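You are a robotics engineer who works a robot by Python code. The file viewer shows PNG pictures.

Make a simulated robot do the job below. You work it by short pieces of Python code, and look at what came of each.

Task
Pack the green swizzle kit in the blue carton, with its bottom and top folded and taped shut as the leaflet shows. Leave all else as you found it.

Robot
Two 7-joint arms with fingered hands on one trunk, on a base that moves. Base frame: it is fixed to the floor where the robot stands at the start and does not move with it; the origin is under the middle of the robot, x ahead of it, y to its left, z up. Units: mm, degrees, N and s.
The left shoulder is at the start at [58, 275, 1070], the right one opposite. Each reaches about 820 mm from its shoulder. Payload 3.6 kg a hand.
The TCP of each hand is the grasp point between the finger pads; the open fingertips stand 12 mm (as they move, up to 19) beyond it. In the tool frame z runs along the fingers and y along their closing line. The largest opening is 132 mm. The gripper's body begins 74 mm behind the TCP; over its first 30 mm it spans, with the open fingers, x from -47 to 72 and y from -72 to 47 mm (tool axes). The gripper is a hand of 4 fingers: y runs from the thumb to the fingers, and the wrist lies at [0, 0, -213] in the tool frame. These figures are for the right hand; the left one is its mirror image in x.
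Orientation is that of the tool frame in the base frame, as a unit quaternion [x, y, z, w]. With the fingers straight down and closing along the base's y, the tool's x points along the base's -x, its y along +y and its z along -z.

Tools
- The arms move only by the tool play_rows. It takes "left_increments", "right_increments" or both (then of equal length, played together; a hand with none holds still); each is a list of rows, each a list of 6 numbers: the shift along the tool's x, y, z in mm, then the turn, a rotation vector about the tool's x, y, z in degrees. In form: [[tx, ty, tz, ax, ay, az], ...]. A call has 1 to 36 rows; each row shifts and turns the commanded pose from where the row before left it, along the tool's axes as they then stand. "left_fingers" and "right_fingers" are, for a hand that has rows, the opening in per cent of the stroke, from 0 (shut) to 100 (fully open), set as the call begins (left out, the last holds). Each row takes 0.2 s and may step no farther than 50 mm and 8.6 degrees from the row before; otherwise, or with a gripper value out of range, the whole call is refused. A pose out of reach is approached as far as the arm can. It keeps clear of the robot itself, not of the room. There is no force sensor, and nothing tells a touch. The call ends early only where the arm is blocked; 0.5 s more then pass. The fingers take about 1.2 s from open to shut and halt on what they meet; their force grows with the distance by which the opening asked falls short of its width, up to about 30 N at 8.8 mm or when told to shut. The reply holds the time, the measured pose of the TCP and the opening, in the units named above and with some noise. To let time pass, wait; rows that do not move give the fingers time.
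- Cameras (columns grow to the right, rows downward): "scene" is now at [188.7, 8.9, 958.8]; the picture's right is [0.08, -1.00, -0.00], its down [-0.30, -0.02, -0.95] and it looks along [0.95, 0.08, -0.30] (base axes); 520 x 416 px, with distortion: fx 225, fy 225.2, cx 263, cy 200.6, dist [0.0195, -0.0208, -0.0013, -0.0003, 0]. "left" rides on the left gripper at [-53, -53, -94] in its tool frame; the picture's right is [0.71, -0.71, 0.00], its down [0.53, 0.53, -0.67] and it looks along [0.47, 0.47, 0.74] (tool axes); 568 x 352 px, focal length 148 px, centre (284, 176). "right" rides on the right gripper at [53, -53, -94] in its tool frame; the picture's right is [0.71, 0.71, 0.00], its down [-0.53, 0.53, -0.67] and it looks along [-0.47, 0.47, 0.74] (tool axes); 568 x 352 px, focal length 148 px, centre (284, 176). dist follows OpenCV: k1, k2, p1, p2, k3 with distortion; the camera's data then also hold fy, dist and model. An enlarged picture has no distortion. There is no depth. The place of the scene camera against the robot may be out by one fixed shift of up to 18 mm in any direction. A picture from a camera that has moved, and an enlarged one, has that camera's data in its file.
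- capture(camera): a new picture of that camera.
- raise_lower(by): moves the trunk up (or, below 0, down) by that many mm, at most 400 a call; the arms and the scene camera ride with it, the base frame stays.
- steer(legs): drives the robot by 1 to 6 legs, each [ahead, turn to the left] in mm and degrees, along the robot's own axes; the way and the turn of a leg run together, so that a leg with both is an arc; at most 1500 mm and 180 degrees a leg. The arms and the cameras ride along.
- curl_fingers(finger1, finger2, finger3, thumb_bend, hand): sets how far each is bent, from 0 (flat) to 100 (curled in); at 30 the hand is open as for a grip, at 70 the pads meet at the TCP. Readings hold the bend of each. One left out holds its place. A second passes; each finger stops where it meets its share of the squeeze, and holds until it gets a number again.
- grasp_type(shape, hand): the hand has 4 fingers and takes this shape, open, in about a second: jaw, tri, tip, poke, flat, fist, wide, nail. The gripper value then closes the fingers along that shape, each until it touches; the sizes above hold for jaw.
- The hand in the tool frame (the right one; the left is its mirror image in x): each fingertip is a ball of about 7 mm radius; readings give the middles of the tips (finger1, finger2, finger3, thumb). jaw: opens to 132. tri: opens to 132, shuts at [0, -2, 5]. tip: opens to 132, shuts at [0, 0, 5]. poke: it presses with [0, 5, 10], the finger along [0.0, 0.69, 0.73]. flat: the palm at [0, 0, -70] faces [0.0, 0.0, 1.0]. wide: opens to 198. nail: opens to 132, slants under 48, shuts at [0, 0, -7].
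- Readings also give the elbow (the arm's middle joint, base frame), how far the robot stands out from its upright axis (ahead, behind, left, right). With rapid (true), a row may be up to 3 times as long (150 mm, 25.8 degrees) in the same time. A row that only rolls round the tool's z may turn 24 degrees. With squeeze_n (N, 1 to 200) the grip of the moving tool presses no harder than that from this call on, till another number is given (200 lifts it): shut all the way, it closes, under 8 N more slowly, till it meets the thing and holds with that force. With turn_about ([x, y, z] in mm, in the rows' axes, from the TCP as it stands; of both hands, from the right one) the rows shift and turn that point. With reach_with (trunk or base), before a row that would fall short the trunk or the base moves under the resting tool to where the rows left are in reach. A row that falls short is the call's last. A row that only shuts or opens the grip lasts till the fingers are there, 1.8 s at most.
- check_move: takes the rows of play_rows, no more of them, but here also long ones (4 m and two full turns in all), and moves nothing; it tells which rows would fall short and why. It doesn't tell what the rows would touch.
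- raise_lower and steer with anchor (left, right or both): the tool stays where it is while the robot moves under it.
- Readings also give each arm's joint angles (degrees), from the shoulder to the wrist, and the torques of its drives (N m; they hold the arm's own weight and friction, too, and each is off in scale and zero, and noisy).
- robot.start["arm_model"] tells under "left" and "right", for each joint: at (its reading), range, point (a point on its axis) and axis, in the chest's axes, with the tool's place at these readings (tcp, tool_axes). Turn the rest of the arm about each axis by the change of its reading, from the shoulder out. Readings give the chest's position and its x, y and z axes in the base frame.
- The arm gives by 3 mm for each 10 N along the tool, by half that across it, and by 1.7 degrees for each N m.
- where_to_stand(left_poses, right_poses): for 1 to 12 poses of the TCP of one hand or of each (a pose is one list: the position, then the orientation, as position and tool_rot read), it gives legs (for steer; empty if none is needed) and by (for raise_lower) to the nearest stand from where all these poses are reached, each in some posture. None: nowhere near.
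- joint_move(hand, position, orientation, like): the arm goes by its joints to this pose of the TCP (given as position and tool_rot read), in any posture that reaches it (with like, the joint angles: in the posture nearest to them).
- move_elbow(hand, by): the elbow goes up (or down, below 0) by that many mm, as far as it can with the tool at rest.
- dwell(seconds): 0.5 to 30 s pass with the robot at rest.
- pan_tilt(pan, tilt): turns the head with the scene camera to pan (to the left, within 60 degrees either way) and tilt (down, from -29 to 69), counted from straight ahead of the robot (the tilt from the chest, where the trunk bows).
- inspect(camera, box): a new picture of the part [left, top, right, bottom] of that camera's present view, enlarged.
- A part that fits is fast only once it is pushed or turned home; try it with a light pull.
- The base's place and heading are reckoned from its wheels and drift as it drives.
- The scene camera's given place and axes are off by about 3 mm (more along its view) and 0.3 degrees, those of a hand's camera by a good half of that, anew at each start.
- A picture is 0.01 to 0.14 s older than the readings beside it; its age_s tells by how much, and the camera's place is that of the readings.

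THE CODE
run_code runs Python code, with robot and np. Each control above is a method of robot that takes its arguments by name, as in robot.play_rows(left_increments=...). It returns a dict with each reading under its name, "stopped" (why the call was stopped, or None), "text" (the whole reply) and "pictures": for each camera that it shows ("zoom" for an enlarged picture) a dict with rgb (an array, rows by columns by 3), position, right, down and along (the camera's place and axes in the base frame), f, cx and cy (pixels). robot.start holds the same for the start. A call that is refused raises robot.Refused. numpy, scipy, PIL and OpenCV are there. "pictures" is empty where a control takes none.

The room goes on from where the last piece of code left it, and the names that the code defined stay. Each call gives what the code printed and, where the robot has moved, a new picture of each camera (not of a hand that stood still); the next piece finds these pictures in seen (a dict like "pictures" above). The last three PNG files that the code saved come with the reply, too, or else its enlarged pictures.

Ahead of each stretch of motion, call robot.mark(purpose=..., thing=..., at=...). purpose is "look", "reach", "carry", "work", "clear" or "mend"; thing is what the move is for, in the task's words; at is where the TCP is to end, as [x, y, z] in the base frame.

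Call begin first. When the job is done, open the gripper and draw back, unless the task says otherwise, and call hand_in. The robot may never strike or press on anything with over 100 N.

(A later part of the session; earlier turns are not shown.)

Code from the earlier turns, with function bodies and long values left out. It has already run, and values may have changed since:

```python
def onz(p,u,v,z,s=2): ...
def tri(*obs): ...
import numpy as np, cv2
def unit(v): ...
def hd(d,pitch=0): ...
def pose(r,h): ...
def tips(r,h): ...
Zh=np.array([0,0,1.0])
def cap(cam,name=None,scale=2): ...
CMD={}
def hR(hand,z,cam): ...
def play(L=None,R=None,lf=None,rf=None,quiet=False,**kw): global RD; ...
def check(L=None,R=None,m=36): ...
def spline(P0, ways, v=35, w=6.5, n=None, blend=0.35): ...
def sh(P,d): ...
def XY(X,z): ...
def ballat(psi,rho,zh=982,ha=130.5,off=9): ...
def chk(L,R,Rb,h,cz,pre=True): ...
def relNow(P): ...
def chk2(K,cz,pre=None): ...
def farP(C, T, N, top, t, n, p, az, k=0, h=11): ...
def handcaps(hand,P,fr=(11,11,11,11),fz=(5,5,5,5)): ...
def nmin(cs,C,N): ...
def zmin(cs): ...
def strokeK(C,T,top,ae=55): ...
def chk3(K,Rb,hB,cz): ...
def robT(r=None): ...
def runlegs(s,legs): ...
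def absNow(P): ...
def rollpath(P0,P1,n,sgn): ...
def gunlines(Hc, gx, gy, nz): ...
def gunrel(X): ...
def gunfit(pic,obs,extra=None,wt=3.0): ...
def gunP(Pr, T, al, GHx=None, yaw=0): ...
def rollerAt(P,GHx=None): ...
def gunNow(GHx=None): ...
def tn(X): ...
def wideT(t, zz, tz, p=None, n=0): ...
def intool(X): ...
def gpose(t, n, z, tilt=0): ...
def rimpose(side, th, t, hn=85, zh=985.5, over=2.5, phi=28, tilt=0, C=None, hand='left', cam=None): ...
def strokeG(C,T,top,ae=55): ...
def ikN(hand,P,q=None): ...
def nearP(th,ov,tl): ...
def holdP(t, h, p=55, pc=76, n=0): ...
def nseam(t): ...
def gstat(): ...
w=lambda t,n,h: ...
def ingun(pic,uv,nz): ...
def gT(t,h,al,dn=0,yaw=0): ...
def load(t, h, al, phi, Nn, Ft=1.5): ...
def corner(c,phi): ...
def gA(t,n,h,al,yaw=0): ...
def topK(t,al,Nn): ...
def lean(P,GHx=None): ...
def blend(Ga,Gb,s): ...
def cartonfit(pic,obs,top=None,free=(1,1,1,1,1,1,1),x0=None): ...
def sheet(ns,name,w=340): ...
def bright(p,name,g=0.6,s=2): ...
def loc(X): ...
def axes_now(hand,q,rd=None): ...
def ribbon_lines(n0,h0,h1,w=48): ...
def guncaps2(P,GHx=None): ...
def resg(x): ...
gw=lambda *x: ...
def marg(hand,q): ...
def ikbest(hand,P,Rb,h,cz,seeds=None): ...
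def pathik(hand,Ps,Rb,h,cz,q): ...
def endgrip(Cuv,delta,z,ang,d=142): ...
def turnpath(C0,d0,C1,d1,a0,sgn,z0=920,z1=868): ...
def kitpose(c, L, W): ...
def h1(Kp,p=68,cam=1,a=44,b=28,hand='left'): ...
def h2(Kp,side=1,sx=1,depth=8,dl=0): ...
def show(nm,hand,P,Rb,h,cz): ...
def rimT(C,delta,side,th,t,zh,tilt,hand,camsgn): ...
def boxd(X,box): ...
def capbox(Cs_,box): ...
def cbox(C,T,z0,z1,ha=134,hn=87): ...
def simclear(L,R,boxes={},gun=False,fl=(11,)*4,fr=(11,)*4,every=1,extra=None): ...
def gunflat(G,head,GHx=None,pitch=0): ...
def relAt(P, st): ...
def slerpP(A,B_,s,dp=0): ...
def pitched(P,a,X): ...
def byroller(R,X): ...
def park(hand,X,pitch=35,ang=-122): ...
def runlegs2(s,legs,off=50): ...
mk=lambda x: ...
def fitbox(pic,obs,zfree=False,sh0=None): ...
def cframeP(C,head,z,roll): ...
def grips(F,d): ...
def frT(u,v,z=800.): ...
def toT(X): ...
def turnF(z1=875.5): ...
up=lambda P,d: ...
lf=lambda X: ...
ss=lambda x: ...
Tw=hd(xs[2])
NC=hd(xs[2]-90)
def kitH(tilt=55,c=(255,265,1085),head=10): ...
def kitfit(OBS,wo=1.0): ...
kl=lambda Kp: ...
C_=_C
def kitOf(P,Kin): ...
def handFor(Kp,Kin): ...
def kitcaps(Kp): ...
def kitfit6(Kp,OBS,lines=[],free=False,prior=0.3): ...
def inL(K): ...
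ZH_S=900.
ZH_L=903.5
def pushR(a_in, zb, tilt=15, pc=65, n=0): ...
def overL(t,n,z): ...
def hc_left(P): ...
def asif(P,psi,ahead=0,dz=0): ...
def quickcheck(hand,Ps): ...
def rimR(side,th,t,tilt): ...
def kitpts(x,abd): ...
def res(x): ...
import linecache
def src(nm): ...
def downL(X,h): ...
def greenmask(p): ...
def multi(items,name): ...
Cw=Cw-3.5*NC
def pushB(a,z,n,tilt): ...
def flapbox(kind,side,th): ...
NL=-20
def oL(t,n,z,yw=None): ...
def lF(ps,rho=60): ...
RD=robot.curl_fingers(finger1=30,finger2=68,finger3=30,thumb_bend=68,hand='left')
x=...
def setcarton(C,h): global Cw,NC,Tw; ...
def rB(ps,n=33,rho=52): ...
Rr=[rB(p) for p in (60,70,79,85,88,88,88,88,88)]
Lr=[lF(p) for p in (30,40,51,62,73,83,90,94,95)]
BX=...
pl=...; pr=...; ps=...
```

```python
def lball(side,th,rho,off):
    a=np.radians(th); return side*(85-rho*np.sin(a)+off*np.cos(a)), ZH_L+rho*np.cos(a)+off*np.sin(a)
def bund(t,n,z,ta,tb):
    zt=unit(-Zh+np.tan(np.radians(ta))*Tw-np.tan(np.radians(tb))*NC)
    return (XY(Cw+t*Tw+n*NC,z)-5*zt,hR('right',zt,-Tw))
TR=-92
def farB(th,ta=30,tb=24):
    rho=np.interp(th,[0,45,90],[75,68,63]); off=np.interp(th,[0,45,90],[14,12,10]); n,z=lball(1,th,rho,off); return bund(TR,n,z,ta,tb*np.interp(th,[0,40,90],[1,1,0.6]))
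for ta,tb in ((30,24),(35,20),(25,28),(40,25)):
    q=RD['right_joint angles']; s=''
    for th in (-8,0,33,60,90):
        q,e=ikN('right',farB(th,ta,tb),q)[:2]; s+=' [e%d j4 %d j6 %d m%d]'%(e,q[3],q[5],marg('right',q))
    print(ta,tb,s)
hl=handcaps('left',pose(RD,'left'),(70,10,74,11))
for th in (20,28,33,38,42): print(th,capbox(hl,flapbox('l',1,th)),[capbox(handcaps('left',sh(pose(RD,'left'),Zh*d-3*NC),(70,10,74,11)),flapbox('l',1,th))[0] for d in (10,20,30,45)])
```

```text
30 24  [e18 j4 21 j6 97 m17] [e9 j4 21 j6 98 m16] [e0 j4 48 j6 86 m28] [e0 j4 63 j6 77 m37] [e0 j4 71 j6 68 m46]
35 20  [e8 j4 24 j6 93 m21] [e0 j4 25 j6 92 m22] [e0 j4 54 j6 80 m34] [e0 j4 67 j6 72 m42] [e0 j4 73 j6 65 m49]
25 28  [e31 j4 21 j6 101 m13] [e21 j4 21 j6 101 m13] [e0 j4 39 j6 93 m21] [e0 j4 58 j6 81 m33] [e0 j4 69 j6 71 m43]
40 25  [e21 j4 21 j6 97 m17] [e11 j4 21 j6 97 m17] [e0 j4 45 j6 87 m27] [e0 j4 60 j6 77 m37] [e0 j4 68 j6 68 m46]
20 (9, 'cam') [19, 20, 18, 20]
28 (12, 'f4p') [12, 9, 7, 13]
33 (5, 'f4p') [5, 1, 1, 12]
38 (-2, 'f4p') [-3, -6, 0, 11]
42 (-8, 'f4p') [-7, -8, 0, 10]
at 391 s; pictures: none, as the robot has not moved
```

```python
def farB(th,ta=35,tb0=8,t=-100,tb1=16):
    rho=np.interp(th,[0,45,90],[76,69,64]); off=np.interp(th,[0,30,90],[16,13,10]); n,z=lball(1,th,rho,off); return bund(t,n,z,ta,np.interp(th,[0,30,90],[tb0,tb1,12]))
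for ta,tb,t in ((35,8,-100),(40,8,-100),(40,12,-105),(35,12,-105),(45,10,-100),(30,12,-105)):
    q=RD['right_joint angles']; s=''
    for th in (-7,0,15,33,60,90):
        q,e=ikN('right',farB(th,ta,tb,t),q)[:2]; s+=' [e%d j4 %d j6 %d]'%(e,q[3],q[5])
    print(ta,tb,t,s)
TA,TB,TT=40,10,-102
W=[bund(-105,34,938,40,0),bund(-150,52,962,40,3),bund(-160,92,975,40,8),bund(-135,112,979,40,10),farB(-7,TA,TB,TT)]
Rr=spline(CMD['right'],W,v=22,blend=0.3); nA=len(Rr)
Rr+=[farB(th,TA,TB,TT) for th in (0,8,16,24,30,33)]
print(nA,len(Rr))
fr5=(6,)*4
print([capbox(handcaps('right',b,fr5),flapbox('l',1,0)) for b in Rr[:nA+1]])
print([capbox(handcaps('right',farB(th,TA,TB,TT),fr5),flapbox('l',1,th)) for th in (0,8,16,24,33,50,70,90)])
simclear(None,Rr,{'rwall':BX['rwall'],'near':BX['near']},fl=(70,10,74,11),fr=fr5)
print(check(None,Rr))
```

```text
35 8 -100  [e0 j4 46 j6 77] [e0 j4 52 j6 75] [e0 j4 56 j6 76] [e0 j4 60 j6 77] [e0 j4 70 j6 70] [e0 j4 72 j6 66]
40 8 -100  [e0 j4 44 j6 78] [e0 j4 50 j6 76] [e0 j4 54 j6 76] [e0 j4 59 j6 76] [e0 j4 68 j6 70] [e0 j4 71 j6 66]
40 12 -105  [e0 j4 35 j6 84] [e0 j4 42 j6 81] [e0 j4 51 j6 79] [e0 j4 58 j6 77] [e0 j4 68 j6 71] [e0 j4 70 j6 67]
35 12 -105  [e0 j4 37 j6 83] [e0 j4 44 j6 81] [e0 j4 52 j6 79] [e0 j4 60 j6 77] [e0 j4 69 j6 71] [e0 j4 72 j6 67]
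45 10 -100  [e0 j4 37 j6 82] [e0 j4 44 j6 79] [e0 j4 51 j6 78] [e0 j4 58 j6 76] [e0 j4 67 j6 70] [e0 j4 69 j6 67]
30 12 -105  [e0 j4 39 j6 83] [e0 j4 46 j6 80] [e0 j4 54 j6 79] [e0 j4 61 j6 77] [e0 j4 71 j6 71] [e0 j4 74 j6 67]
9 15
[(5, 'f3p'), (1, 'f3p'), (1, 'f3'), (6, 'f3'), (12, 'f3'), (10, 'f2'), (3, 'f2'), (5, 'f1'), (-4, 'f1'), (-9, 'f1')]
[(-9, 'f1'), (-10, 'f1'), (-9, 'f1'), (-8, 'f1'), (-7, 'f1'), (-4, 'f1'), (-4, 'f1'), (-5, 'f4')]
   ik left ((0,), 0)
   margin left ((31,), 0)
   ik right ((0,), 0)
   margin right ((32,), 7)
   right-body ((235, 'fore', 'chest'), 8)
   right-rwall ((23, 'f4'), 0)
   right-near ((74, 'f2p'), 0)
   L-R ((31, 'f3p', 'f2'), 0)
   q end [ 88.   8. -94.  76. -90.  69.  91.] [ 76.  39. -84.  59. -45.  77.  58.]
every row is in reach (15 rows)
True
at 391 s; pictures: scene
```

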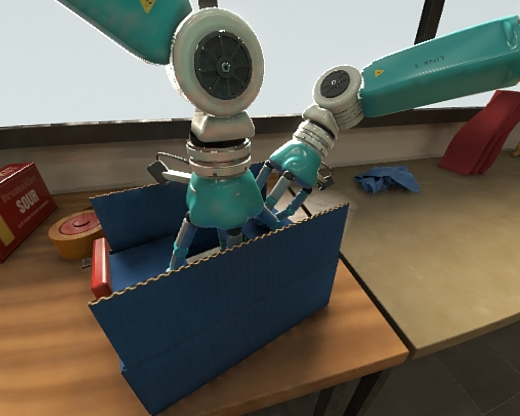

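```python
def farB(th,ta=20,t=-95):
    rho=np.interp(th,[0,45,90],[77,70,65]); off=np.interp(th,[0,30,90],[17,14,10]); n,z=lball(1,th,rho,off); return bund(t,n,z,ta,np.interp(th,[0,30,90],[11,17,12]))
W=[bund(-97,31,950,36,0),bund(-105,38,998,28,2),bund(-100,70,1014,23,7),bund(-96,104,1006,20,10),farB(-5)]
Rr=spline(CMD['right'],W,v=20,blend=0.3); nA=len(Rr)
Rr+=[farB(th) for th in (1,9,17,24,29,31)]
print(nA,len(Rr))
print([capbox(handcaps('right',b,fr5),flapbox('l',1,0)) for b in Rr[:nA+1]])
print([capbox(handcaps('right',farB(th),fr5),flapbox('l',1,th)) for th in (0,8,16,24,33,50,70,90)])
simclear(None,Rr,{'rwall':BX['rwall'],'near':BX['near']},fl=(70,10,74,11),fr=fr5)
print(check(None,Rr))
```

```text
10 16
[(7, 'f3p'), (12, 'f3p'), (15, 'f4'), (14, 'f4'), (16, 'f4'), (15, 'f4'), (9, 'f4'), (7, 'f1'), (4, 'f1'), (-1, 'f1'), (-7, 'f1')]
[(-6, 'f1'), (-4, 'f1'), (-3, 'f1'), (-2, 'f1'), (-2, 'f1'), (-2, 'f1'), (-2, 'f1'), (-4, 'f4')]
   ik left ((0,), 0)
   margin left ((31,), 0)
   ik right ((0,), 0)
   margin right ((34,), 9)
   right-body ((228, 'fore', 'chest'), 9)
   right-rwall ((30, 'f1'), 0)
   right-near ((71, 'f2p'), 0)
   L-R ((24, 'f3p', 'f2p'), 0)
   q end [ 88.   8. -94.  76. -90.  69.  91.] [ 84.  34. -91.  60. -56.  80.  69.]
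every row is in reach (16 rows)
True
at 391 s; pictures: scene
```

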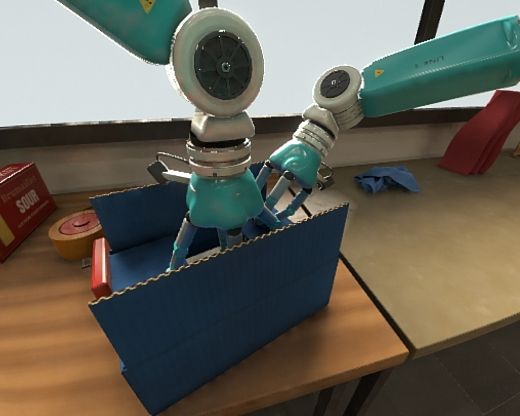

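```python
W=[bund(-97,31,950,36,0),bund(-105,38,998,28,2),bund(-100,70,1015,23,7),bund(-96,107,1008,20,10),farB(-7)]
Rr=spline(CMD['right'],W,v=20,blend=0.3)+[farB(th) for th in (0,8,16,23,28,30)]
if check(None,Rr):
    robot.mark(purpose='work',thing='far long top flap of the blue carton',at=[float(v) for v in farB(90)[0].round()])
    r=play(None,Rr)
    print(np.array([tn(x) for x in tips(RD,'left')]).round(1),np.array([tn(x) for x in tips(RD,'right')]).round(1))
    ps=cap('scene','s.png'); pl=cap('left','l.png'); pr=cap('right','r.png')
```

```text
every row is in reach (16 rows)
t=394.5 stopped=None
 right p=[ 823.9 -128.8  980.9] err=[ 1.  -0.3  3.2] rot=[ 0.2 -0.1 -0.1] w=0.2 q=[ 84.  34. -88.  60. -58.  82.  69.]
     tq=[11.4, 5.5, 2.97, 0.69, 0.26, 0.51, 0.06]
[[ 62.1  -9.6  -1.9]
 [ -1.5 -30.9   2.4]
 [-76.4 -32.8   4.4]
 [ -4.1 -10.5   2.3]] [[-99.5  58.4  71.6]
 [-92.6  58.8  73.5]
 [-92.9  65.4  71.4]
 [-98.5  65.   68.8]]
at 395 s; pictures: scene, right, left, s.png, l.png, r.png
```

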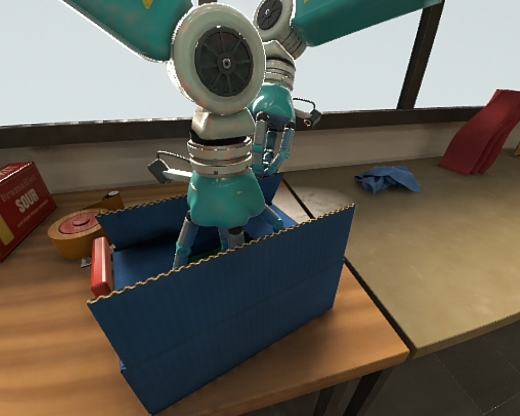

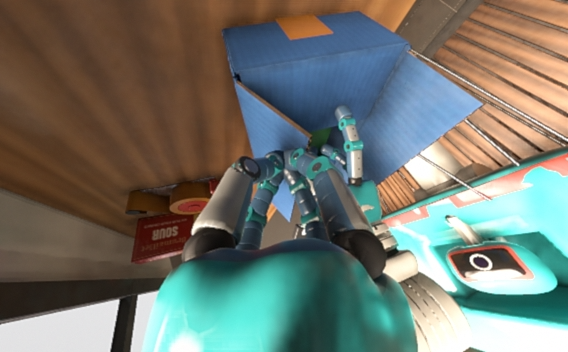

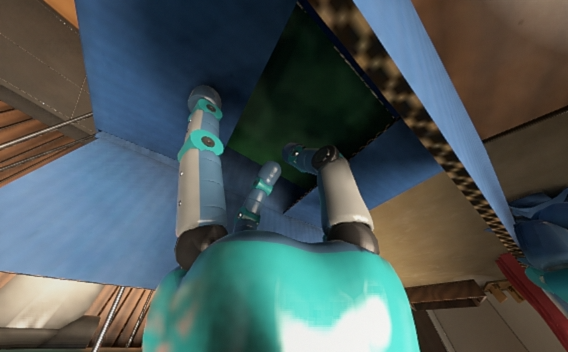

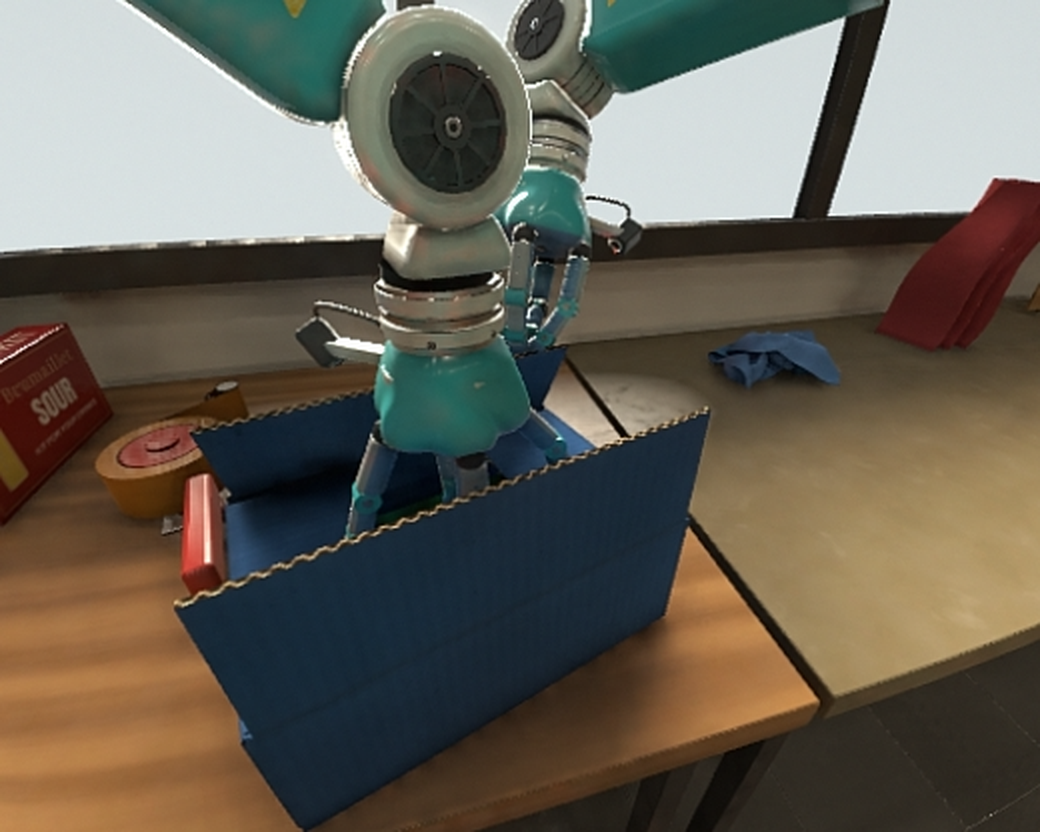

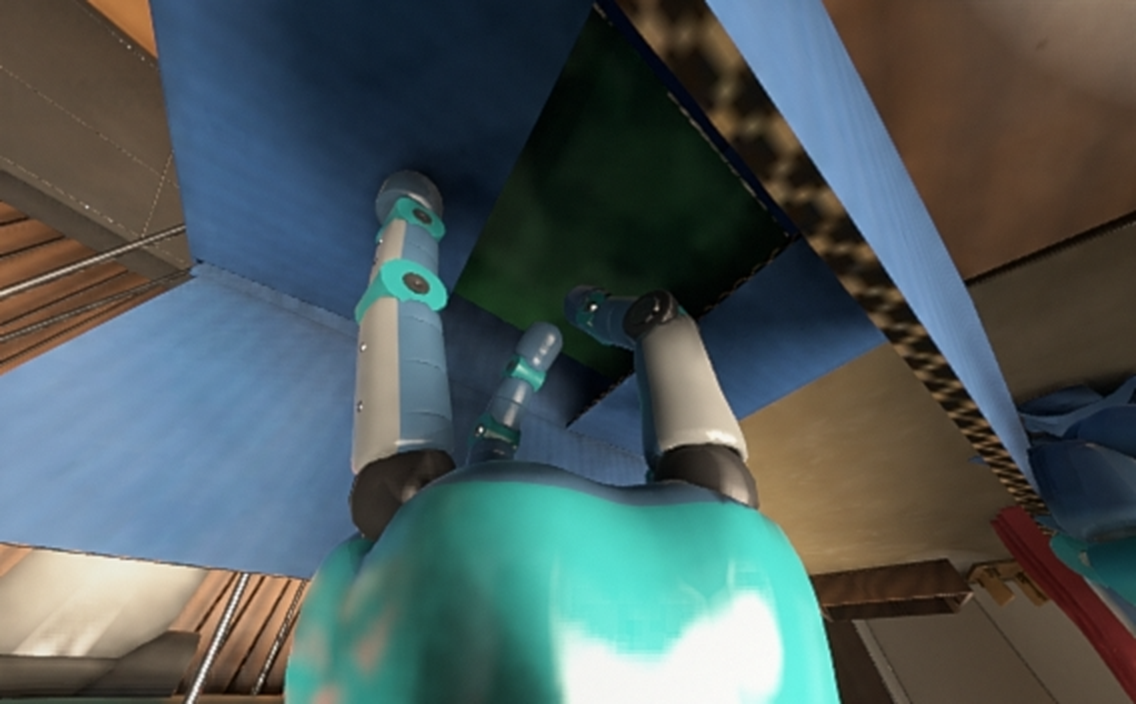

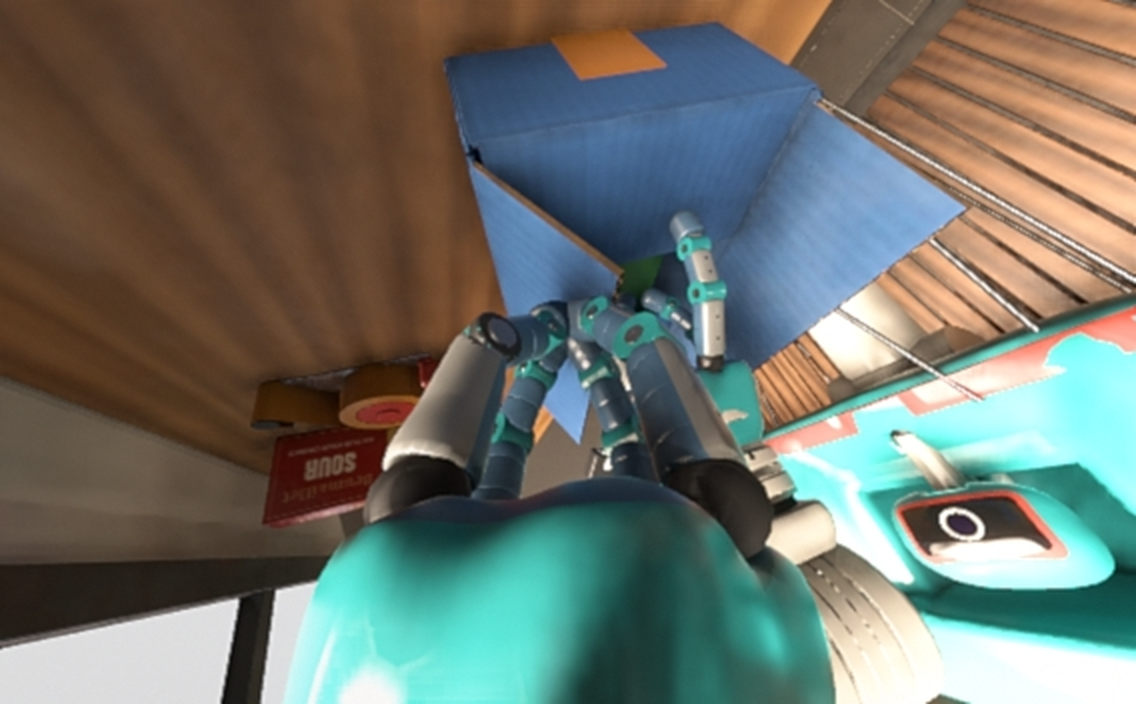

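```python
x=fitbox(ps,[((132,-86,799),(303,829)),((-132,-86,799),(665,616)),((126,-85,988),(175,605)),((-126,-85,988),(709,409))],zfree=True)
print(tn(np.array([x[0],x[1],0])))
for th in (24,28,32):
    z=ZH_L+85*np.cos(np.radians(th)); print(th,85-85*np.sin(np.radians(th)),[tn(onz(C_(pl),*uv,z)).round(1) for uv in ((665,5),(850,255),(1015,490))], tn(onz(C_(ps),197,432,z)).round(1),tn(onz(C_(ps),565,347,z)).round(1),tn(onz(C_(pr),622,274,z)).round(1))
for nm,uv,z in (('hinge far',(470,157),902),('hinge near',(820,95),902),('near rim r',(966,210),988.5),('bot far',(445,60),799),('bot near',(720,23),799)):
    print('R',nm,tn(onz(C_(pr),*uv,z)).round(1))
for nm,uv,z in (('hinge near left',(193,266),902),('near rim',(0,543),988.5),('near rim',(305,577),988.5)):
    print('L',nm,tn(onz(C_(pl),*uv,z)).round(1))
```

```text
centre [723.3 -82.5] table [137.3 210. ] T head 120.6 (table 103.0) shear 0.1 dz -0.8 res [-1.  2.  0. -1.  1. -2. -0.  1.]
[  -4.8    2.4 -905. ]
24 50.42738533855698 [array([40.2, 44. , 76.2]), array([16.4, 43.6, 76.2]), array([-61.2,  41. ,  76.2])] [121.7  47.2  76.2] [-118.9   41.3   76.2] [-131.2   44.4   76.2]
28 45.094917163199284 [array([39.9, 44.6, 73.6]), array([13.6, 44.1, 73.6]), array([-72.1,  41.3,  73.6])] [122.6  52.2  73.6] [-122.5   46.2   73.6] [-128.1   42.9   73.6]
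32 39.95686254017758 [array([39.6, 45.3, 70.6]), array([10.5, 44.7, 70.6]), array([-84.5,  41.6,  70.6])] [123.6  57.9  70.6] [-126.6   51.8   70.6] [-124.6   41.1   70.6]
R hinge far [-132.3   82.1   -3. ]
R hinge near [-135.1  -91.9   -3. ]
R near rim r [-131.5  -90.2   83.5]
R bot far [-133.2   82.4 -106. ]
R bot near [-136.   -96.1 -106. ]
L hinge near left [127.8 -84.4  -3. ]
L near rim [ 93.1 -77.1  83.5]
L near rim [ 43.2 -75.2  83.5]
at 395 s; pictures: none, as the robot has not moved
```

```python
L0=CMD['left']; Rc0=CMD['right']
setcarton(Cw-4*Tw-2.5*NC,120.9)
def nL(t,n,z,tilt):   # left hand, tips' middle at (t,n,z), wrist leaning to the near side
    zt=-np.cos(np.radians(tilt))*Zh+np.sin(np.radians(tilt))*NC; x=-Tw
    return (XY(Cw+t*Tw+n*NC,z)-5*zt,np.array([x,np.cross(zt,x),zt]).T)
TL=45
def nearL(th,tl=22):
    rho=np.interp(th,[0,45,90],[76,69,63]); off=np.interp(th,[0,45,90],[20,14,9]); n,z=lball(-1,th,rho,off); return nL(TL,n,z,np.interp(th,[0,40,90],[tl,tl*0.7,0]))
Lup=[sh(L0,d) for d in (Zh*8-0.5*NC,Zh*22-1*NC,Zh*42-1*NC,Zh*64-1*NC)]
Lr=Lup+spline(Lup[-1],[nL(10,-30,1008,3),nL(30,-80,1014,14),nL(TL,-116,1002,22),nearL(-6)],v=22,blend=0.3)
Rr=[Rc0]*3+[farB(th) for th in (32,36,42,50,59,68,76,83,88,90)]
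while len(Rr)<len(Lr): Rr.append(Rr[-1])
while len(Lr)<len(Rr): Lr.append(Lr[-1])
FL=(66,10,74,11)
print(len(Lr))
ths=[28]*3+[31,35,41,49,58,67,75,82,87,90]+[90]*9
print([capbox(handcaps('left',b,FL),flapbox('l',1,th))[0] for b,th in zip(Lr,ths)])
print([capbox(handcaps('left',b,FL),flapbox('l',-1,0)) for b in Lr])
Ln=[nearL(th) for th in (0,8,17,27,38,49,60,70,79,86,90)]
print([capbox(handcaps('left',nearL(th),FL),flapbox('l',-1,th)) for th in (0,8,17,27,38,49,60,70,79,86,90)])
simclear(Lr+Ln,Rr,{},fl=FL,fr=fr5)
print(check(Lr+Ln,Rr+[Rr[-1]]*len(Ln)))
```

```text
13
[10, 6, 6, 20, 36, 52, 67, 84, 100, 114, 121, 115, 118]
[(7, 'f2p'), (7, 'f2p'), (7, 'f2p'), (16, 'f2p'), (25, 'f2'), (26, 'f2'), (21, 'f2'), (13, 'f2'), (11, 'f2'), (11, 'f4'), (7, 'f4'), (3, 'f4'), (3, 'f4')]
[(-4, 'f4'), (-3, 'f4'), (-3, 'f4'), (-3, 'f4'), (-3, 'f4'), (-3, 'f4'), (-3, 'f4'), (-3, 'f4'), (-3, 'f4'), (-3, 'f4'), (-3, 'f1')]
   ik left ((0,), 0)
   margin left ((29,), 11)
   left-body ((-30, 'wrist', 'head'), 11)
   ik right ((0,), 0)
   margin right ((34,), 0)
   right-body ((242, 'fore', 'chest'), 0)
   L-R ((38, 'f3p', 'f2p'), 22)
   q end [ 88.  16. -94.  89. -93.  69. 104.] [ 74.  42. -86.  79. -69.  69.  77.]
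every row is in reach (24 rows)
True
at 395 s; pictures: scene
```

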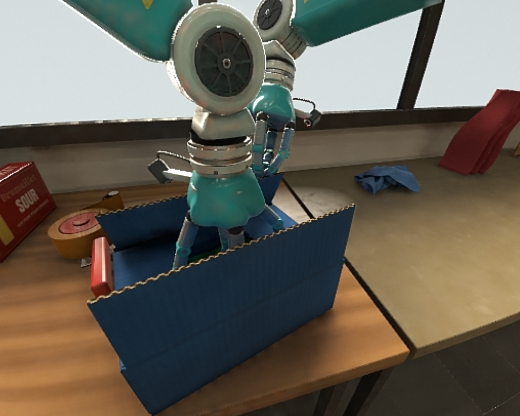

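```python
TL=50
def nearL(th,tl=5):
    rho=np.interp(th,[0,45,90],[75,69,63]); off=np.interp(th,[0,20,45,90],[26,19,14.5,9]); n,z=lball(-1,th,rho,off); return nL(TL,n,z,np.interp(th,[0,40,90],[tl,tl*0.7,0]))
Lr=Lup+spline(Lup[-1],[nL(12,-30,1008,1),nL(35,-85,1012,3),nL(TL,-118,1000,5),nearL(-5)],v=22,blend=0.3)
while len(Rr)<len(Lr): Rr.append(Rr[-1])
while len(Lr)<len(Rr): Lr.append(Lr[-1])
print([capbox(handcaps('left',b,FL),flapbox('l',-1,0))[0] for b in Lr])
Ln=[nearL(th) for th in (0,8,17,27,38,49,60,70,79,86,90)]
print([capbox(handcaps('left',nearL(th),FL),flapbox('l',-1,th))[0] for th in (0,8,17,27,38,49,60,70,79,86,90)])
simclear(Lr+Ln,Rr,{},fl=FL,fr=fr5)
src('headcaps')
print(check(Lr+Ln,Rr+[Rr[-1]]*len(Ln)))
```

```text
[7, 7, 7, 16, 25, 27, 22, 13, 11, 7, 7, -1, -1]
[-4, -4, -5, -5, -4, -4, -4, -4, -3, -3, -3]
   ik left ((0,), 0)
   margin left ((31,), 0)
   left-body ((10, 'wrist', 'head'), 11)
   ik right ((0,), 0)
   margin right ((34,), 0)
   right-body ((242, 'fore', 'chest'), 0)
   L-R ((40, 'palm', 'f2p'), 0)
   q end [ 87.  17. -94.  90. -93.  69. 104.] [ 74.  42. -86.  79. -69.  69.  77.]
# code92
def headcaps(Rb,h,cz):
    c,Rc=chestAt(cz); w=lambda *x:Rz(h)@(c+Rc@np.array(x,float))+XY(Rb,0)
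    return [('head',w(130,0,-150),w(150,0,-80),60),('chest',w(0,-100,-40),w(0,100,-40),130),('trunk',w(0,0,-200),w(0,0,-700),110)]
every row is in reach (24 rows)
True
at 395 s; pictures: scene
```

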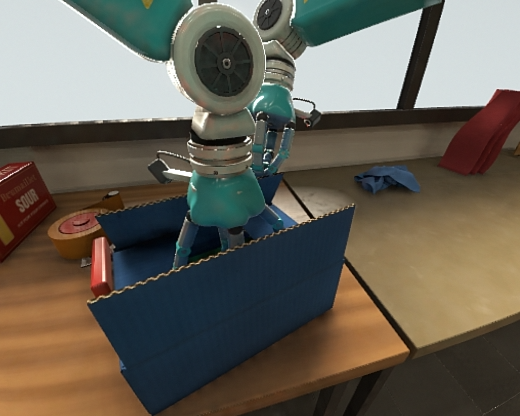

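```python
TL=25
def nearL(th,tl=1):
    rho=np.interp(th,[0,45,90],[75,69,63]); off=np.interp(th,[0,20,45,90],[28,20,15,9]); n,z=lball(-1,th,rho,off); return nL(TL,n,z,np.interp(th,[0,40,90],[tl,tl*0.7,0]))
Lr=Lup+spline(Lup[-1],[nL(6,-30,1008,0),nL(18,-85,1013,0),nL(TL,-120,1001,1),nearL(-5)],v=22,blend=0.3)
while len(Rr)<len(Lr): Rr.append(Rr[-1])
while len(Lr)<len(Rr): Lr.append(Lr[-1])
print([capbox(handcaps('left',b,FL),flapbox('l',-1,0))[0] for b in Lr])
Ln=[nearL(th) for th in (0,8,17,27,38,49,60,70,79,86,90)]
simclear(Lr+Ln,Rr,{},fl=FL,fr=fr5)
if check(Lr,Rr):
    r=play(Lr,Rr)
    print(np.array([tn(x) for x in tips(RD,'left')]).round(1),np.array([tn(x) for x in tips(RD,'right')]).round(1))
    ps=cap('scene','s.png'); pl=cap('left','l.png'); pr=cap('right','r.png')
```

```text
[7, 7, 7, 16, 26, 27, 22, 13, 11, 7, 7, -1, -1]
   ik left ((0,), 0)
   margin left ((31,), 0)
   left-body ((34, 'wrist', 'head'), 11)
   ik right ((0,), 0)
   margin right ((34,), 0)
   right-body ((242, 'fore', 'chest'), 0)
   L-R ((20, 'f3', 'f2p'), 21)
   q end [ 89.  13. -94.  84. -91.  69. 102.] [ 74.  42. -86.  79. -69.  69.  77.]
every row is in reach (13 rows)
t=398.3 stopped=None
 left p=[ 602.6 -123.2  979.8] err=[-0.7  1.2 -1. ] rot=[ 0.2  0.2 -0.1] w=48.0 q=[ 118.    8. -107.  102.  -71.   49.  118.]
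     tq=[11.85, 7.7, 3.01, -0.36, 0.04, 0.04, 0.05]
 right p=[ 787.8 -154.8  918.9] err=[1.4 1.9 0.8] rot=[-0.1 -0.1 -0.1] w=0.2 q=[ 77.  42. -91.  79. -66.  66.  76.]
     tq=[12.82, 5.76, 4.78, -0.64, 0.12, -0.03, 0.0]
[[  88.5 -119.1   65.2]
 [  26.6 -128.7   69.1]
 [ -46.7 -119.8   68.6]
 [  27.  -109.8   69.9]] [[-97.9  18.9   9.2]
 [-91.   19.2  11.2]
 [-91.3  25.9   9.7]
 [-96.8  25.7   6.9]]
at 398 s; pictures: scene, right, left, s.png, l.png, r.png
```

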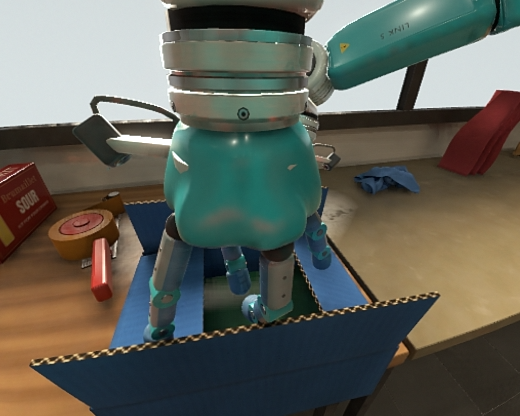

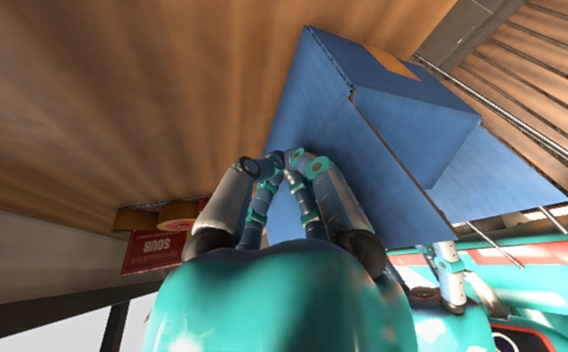

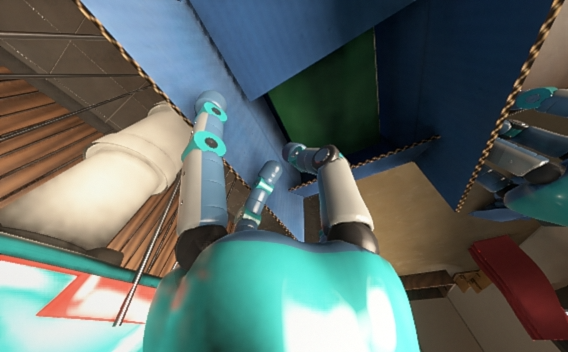

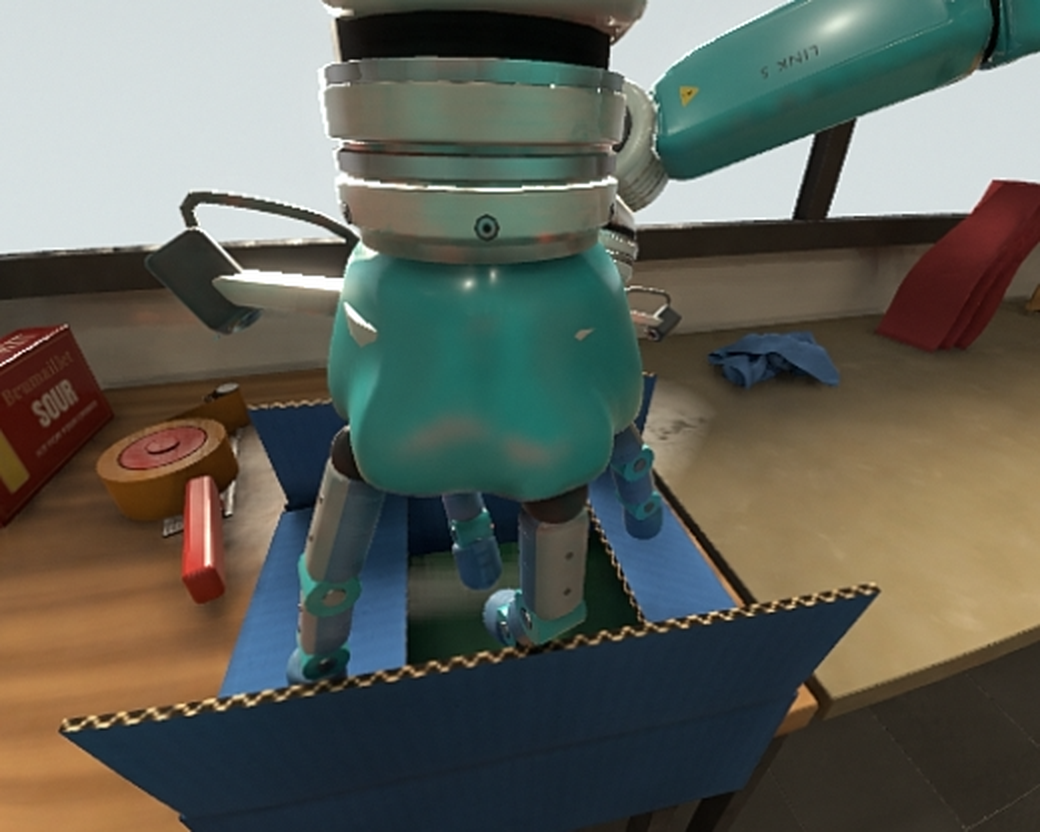

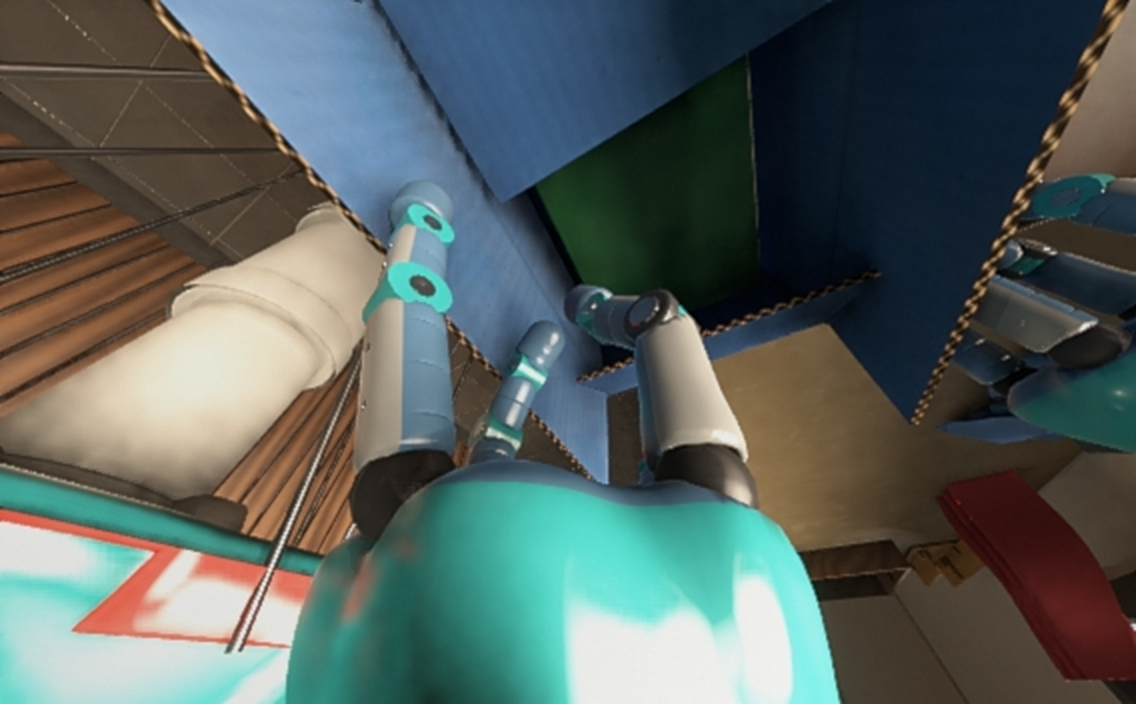

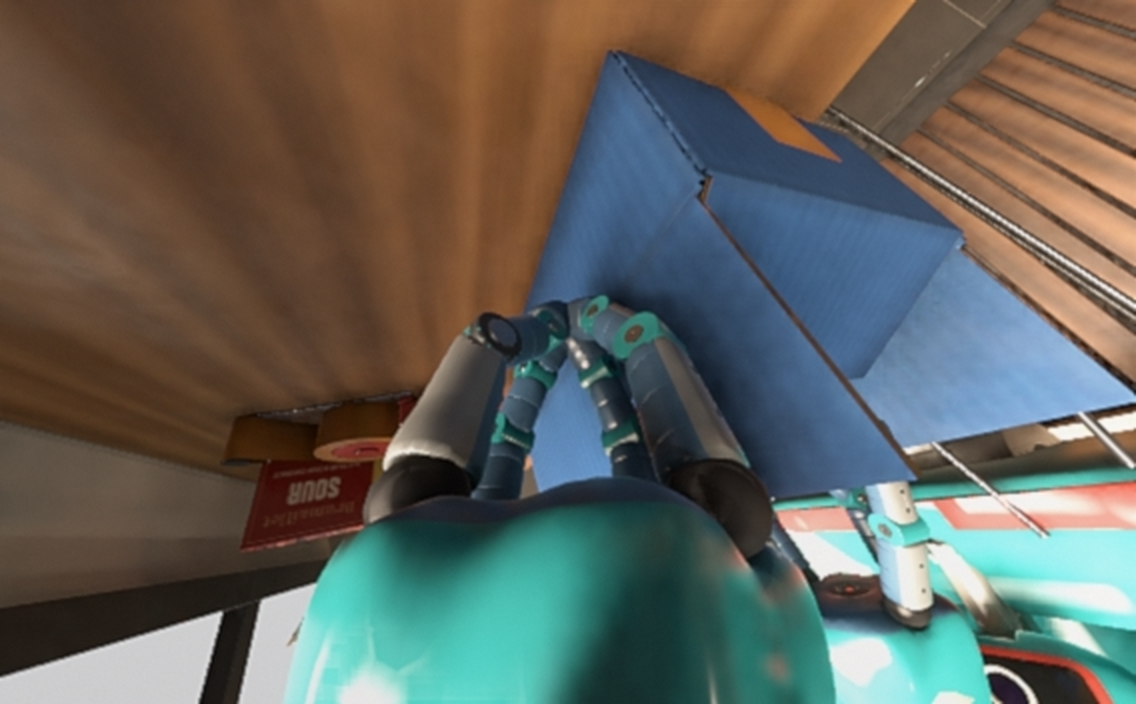

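```python
src('cartonfit'); src('tri')
PR_=C_(pr); PL_=C_(pl); PS_=C_(ps)
for nm,pic,uv,z in (('bot far-right',PR_,(614,50),799),('hinge far-right',PR_,(706,174),902),('hinge near-right',PR_,(962,236),902),('near rim right',PS_,(876,590),988.5),('near rim left',PS_,(63,726),988.5),('hinge far-left',PS_,(287,510),902),('hinge near-left',PS_,(183,818),902),('hinge far-right L',PL_,(826,322),902),('hinge near-right L',PL_,(607,393),902)):
    X=onz(pic,*uv,z); print(nm,X.round(1),'table',toT(X)[:2].round(1),'tn',tn(X).round(1))
for nm,a,b in (('far rim right',(PR_,914,480),(PL_,915,422)),('far rim right',(PR_,914,480),(PS_,655,375)),('short tip near',(PR_,850,378),(PL_,580,381)),):
    X=tri(a,b); print(nm,tn(X[0]).round(1),X[1:])
```

```text
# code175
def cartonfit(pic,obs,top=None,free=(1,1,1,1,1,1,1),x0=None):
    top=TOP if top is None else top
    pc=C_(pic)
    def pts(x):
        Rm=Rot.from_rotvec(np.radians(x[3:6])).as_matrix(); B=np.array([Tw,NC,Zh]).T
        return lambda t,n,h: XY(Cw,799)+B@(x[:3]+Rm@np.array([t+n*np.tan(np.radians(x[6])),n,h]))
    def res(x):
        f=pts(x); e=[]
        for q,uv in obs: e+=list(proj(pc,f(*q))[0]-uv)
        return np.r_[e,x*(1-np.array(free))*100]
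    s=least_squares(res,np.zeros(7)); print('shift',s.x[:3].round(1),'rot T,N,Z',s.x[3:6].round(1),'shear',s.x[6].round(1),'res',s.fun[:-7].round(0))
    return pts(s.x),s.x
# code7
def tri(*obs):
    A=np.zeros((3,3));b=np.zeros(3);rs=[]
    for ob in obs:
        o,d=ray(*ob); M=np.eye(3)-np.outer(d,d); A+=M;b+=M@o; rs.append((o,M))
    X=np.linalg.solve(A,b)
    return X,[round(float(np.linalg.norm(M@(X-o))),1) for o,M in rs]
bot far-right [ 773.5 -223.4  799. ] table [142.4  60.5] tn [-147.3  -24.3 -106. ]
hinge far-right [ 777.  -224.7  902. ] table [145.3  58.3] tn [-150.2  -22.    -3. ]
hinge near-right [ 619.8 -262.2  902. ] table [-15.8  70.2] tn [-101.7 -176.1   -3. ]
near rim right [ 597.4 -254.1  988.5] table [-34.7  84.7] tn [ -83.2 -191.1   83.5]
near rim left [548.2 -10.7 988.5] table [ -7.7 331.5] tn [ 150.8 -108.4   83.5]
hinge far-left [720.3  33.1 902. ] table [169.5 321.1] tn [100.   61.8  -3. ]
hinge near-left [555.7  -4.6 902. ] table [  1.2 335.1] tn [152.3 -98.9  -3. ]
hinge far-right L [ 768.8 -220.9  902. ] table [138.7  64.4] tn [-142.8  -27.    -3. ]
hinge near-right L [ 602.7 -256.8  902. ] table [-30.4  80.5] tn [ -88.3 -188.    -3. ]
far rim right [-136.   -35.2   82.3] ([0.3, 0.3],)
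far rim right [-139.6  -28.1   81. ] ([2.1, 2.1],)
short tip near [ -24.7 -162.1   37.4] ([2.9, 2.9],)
at 398 s; pictures: none, as the robot has not moved
```

```python
keys=sorted([k for k in linecache.cache if k.startswith('code')],key=lambda s:int(s[4:]))
tot=0
for k in keys:
    s_=''.join(linecache.cache[k][2])
    if 140<=int(k[4:])<=215 and ('play(' in s_ or 'steer' in s_ or 'raise_lower' in s_): print(k,len(s_),end='; '); tot+=len(s_)
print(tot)
for nm in ['holdP','farP','gA','load','corner','topK','gstat','rollerAt','lean','byroller','gunflat','grip_of','gunNow','blend','gunfit','guncaps2','robT','toT','frT','runlegs']: src(nm)
```

```text
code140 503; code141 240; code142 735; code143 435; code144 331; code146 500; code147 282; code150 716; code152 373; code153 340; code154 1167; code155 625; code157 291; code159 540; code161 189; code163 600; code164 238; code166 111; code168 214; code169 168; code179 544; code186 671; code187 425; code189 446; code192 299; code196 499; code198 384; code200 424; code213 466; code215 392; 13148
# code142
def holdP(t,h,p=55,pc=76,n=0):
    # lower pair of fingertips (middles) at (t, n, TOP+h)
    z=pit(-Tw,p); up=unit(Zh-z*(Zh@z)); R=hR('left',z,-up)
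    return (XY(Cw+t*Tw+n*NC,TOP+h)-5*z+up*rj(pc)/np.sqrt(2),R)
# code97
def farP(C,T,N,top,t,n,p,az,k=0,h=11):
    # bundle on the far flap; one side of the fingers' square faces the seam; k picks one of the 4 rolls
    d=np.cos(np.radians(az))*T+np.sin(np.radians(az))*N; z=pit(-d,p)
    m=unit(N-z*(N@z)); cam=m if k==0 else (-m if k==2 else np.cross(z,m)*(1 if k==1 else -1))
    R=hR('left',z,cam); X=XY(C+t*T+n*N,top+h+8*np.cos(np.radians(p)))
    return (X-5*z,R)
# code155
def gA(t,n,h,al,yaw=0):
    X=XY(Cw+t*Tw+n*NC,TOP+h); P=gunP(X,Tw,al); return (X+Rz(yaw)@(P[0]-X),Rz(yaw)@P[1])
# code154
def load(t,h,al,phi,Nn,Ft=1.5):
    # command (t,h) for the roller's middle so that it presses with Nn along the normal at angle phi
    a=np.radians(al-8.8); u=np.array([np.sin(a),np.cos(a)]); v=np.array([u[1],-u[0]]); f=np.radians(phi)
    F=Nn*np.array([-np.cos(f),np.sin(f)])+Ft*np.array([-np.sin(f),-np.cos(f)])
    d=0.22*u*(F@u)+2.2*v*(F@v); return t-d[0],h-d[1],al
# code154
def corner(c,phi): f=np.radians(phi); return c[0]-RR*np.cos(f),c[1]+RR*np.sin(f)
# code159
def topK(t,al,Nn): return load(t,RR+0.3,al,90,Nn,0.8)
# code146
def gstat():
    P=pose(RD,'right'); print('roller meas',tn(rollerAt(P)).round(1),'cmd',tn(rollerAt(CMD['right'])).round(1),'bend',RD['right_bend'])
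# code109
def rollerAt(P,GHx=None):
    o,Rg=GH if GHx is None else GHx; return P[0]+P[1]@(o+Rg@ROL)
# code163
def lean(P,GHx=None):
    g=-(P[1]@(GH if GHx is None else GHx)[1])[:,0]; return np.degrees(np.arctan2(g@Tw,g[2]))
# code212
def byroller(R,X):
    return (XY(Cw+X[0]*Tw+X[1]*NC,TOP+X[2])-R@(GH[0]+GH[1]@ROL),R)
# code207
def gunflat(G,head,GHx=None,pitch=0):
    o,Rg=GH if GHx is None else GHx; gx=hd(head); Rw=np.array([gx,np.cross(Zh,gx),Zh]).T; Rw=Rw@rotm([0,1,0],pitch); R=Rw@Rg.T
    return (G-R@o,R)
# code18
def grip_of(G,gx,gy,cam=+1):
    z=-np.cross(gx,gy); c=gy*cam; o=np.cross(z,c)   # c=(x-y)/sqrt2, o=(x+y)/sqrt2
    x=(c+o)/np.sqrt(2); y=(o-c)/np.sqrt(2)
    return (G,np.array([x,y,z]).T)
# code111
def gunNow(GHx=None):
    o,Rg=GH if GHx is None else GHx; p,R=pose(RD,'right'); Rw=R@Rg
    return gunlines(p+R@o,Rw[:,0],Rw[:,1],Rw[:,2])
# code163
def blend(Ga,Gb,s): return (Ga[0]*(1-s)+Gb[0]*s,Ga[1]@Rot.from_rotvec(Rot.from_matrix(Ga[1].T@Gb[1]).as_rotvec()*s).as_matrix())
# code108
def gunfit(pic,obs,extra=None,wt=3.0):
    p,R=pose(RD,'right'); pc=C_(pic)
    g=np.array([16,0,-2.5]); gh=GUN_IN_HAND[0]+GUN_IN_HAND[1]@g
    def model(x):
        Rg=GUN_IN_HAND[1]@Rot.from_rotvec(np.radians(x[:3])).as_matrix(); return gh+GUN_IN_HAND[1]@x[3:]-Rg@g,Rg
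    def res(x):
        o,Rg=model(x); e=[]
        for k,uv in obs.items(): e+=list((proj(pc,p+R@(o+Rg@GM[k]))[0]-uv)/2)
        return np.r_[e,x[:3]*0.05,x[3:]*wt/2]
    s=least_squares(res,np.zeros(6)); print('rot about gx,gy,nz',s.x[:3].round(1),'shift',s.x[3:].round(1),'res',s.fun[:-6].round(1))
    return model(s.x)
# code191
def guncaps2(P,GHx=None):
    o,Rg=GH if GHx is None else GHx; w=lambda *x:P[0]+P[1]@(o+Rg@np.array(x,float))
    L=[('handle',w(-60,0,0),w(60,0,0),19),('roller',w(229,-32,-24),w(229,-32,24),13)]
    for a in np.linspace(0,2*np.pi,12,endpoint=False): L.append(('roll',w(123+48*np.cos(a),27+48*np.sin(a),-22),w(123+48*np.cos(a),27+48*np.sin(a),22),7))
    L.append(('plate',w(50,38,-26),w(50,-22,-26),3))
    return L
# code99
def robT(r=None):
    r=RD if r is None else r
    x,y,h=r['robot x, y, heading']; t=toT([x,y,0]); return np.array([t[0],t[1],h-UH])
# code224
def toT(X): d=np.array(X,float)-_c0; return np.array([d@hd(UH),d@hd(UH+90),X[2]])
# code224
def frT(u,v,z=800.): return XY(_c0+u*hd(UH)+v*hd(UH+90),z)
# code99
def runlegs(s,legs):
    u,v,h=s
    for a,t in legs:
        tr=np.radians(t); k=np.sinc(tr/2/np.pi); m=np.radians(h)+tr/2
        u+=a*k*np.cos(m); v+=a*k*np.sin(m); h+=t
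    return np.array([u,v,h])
at 398 s; pictures: none, as the robot has not moved
```

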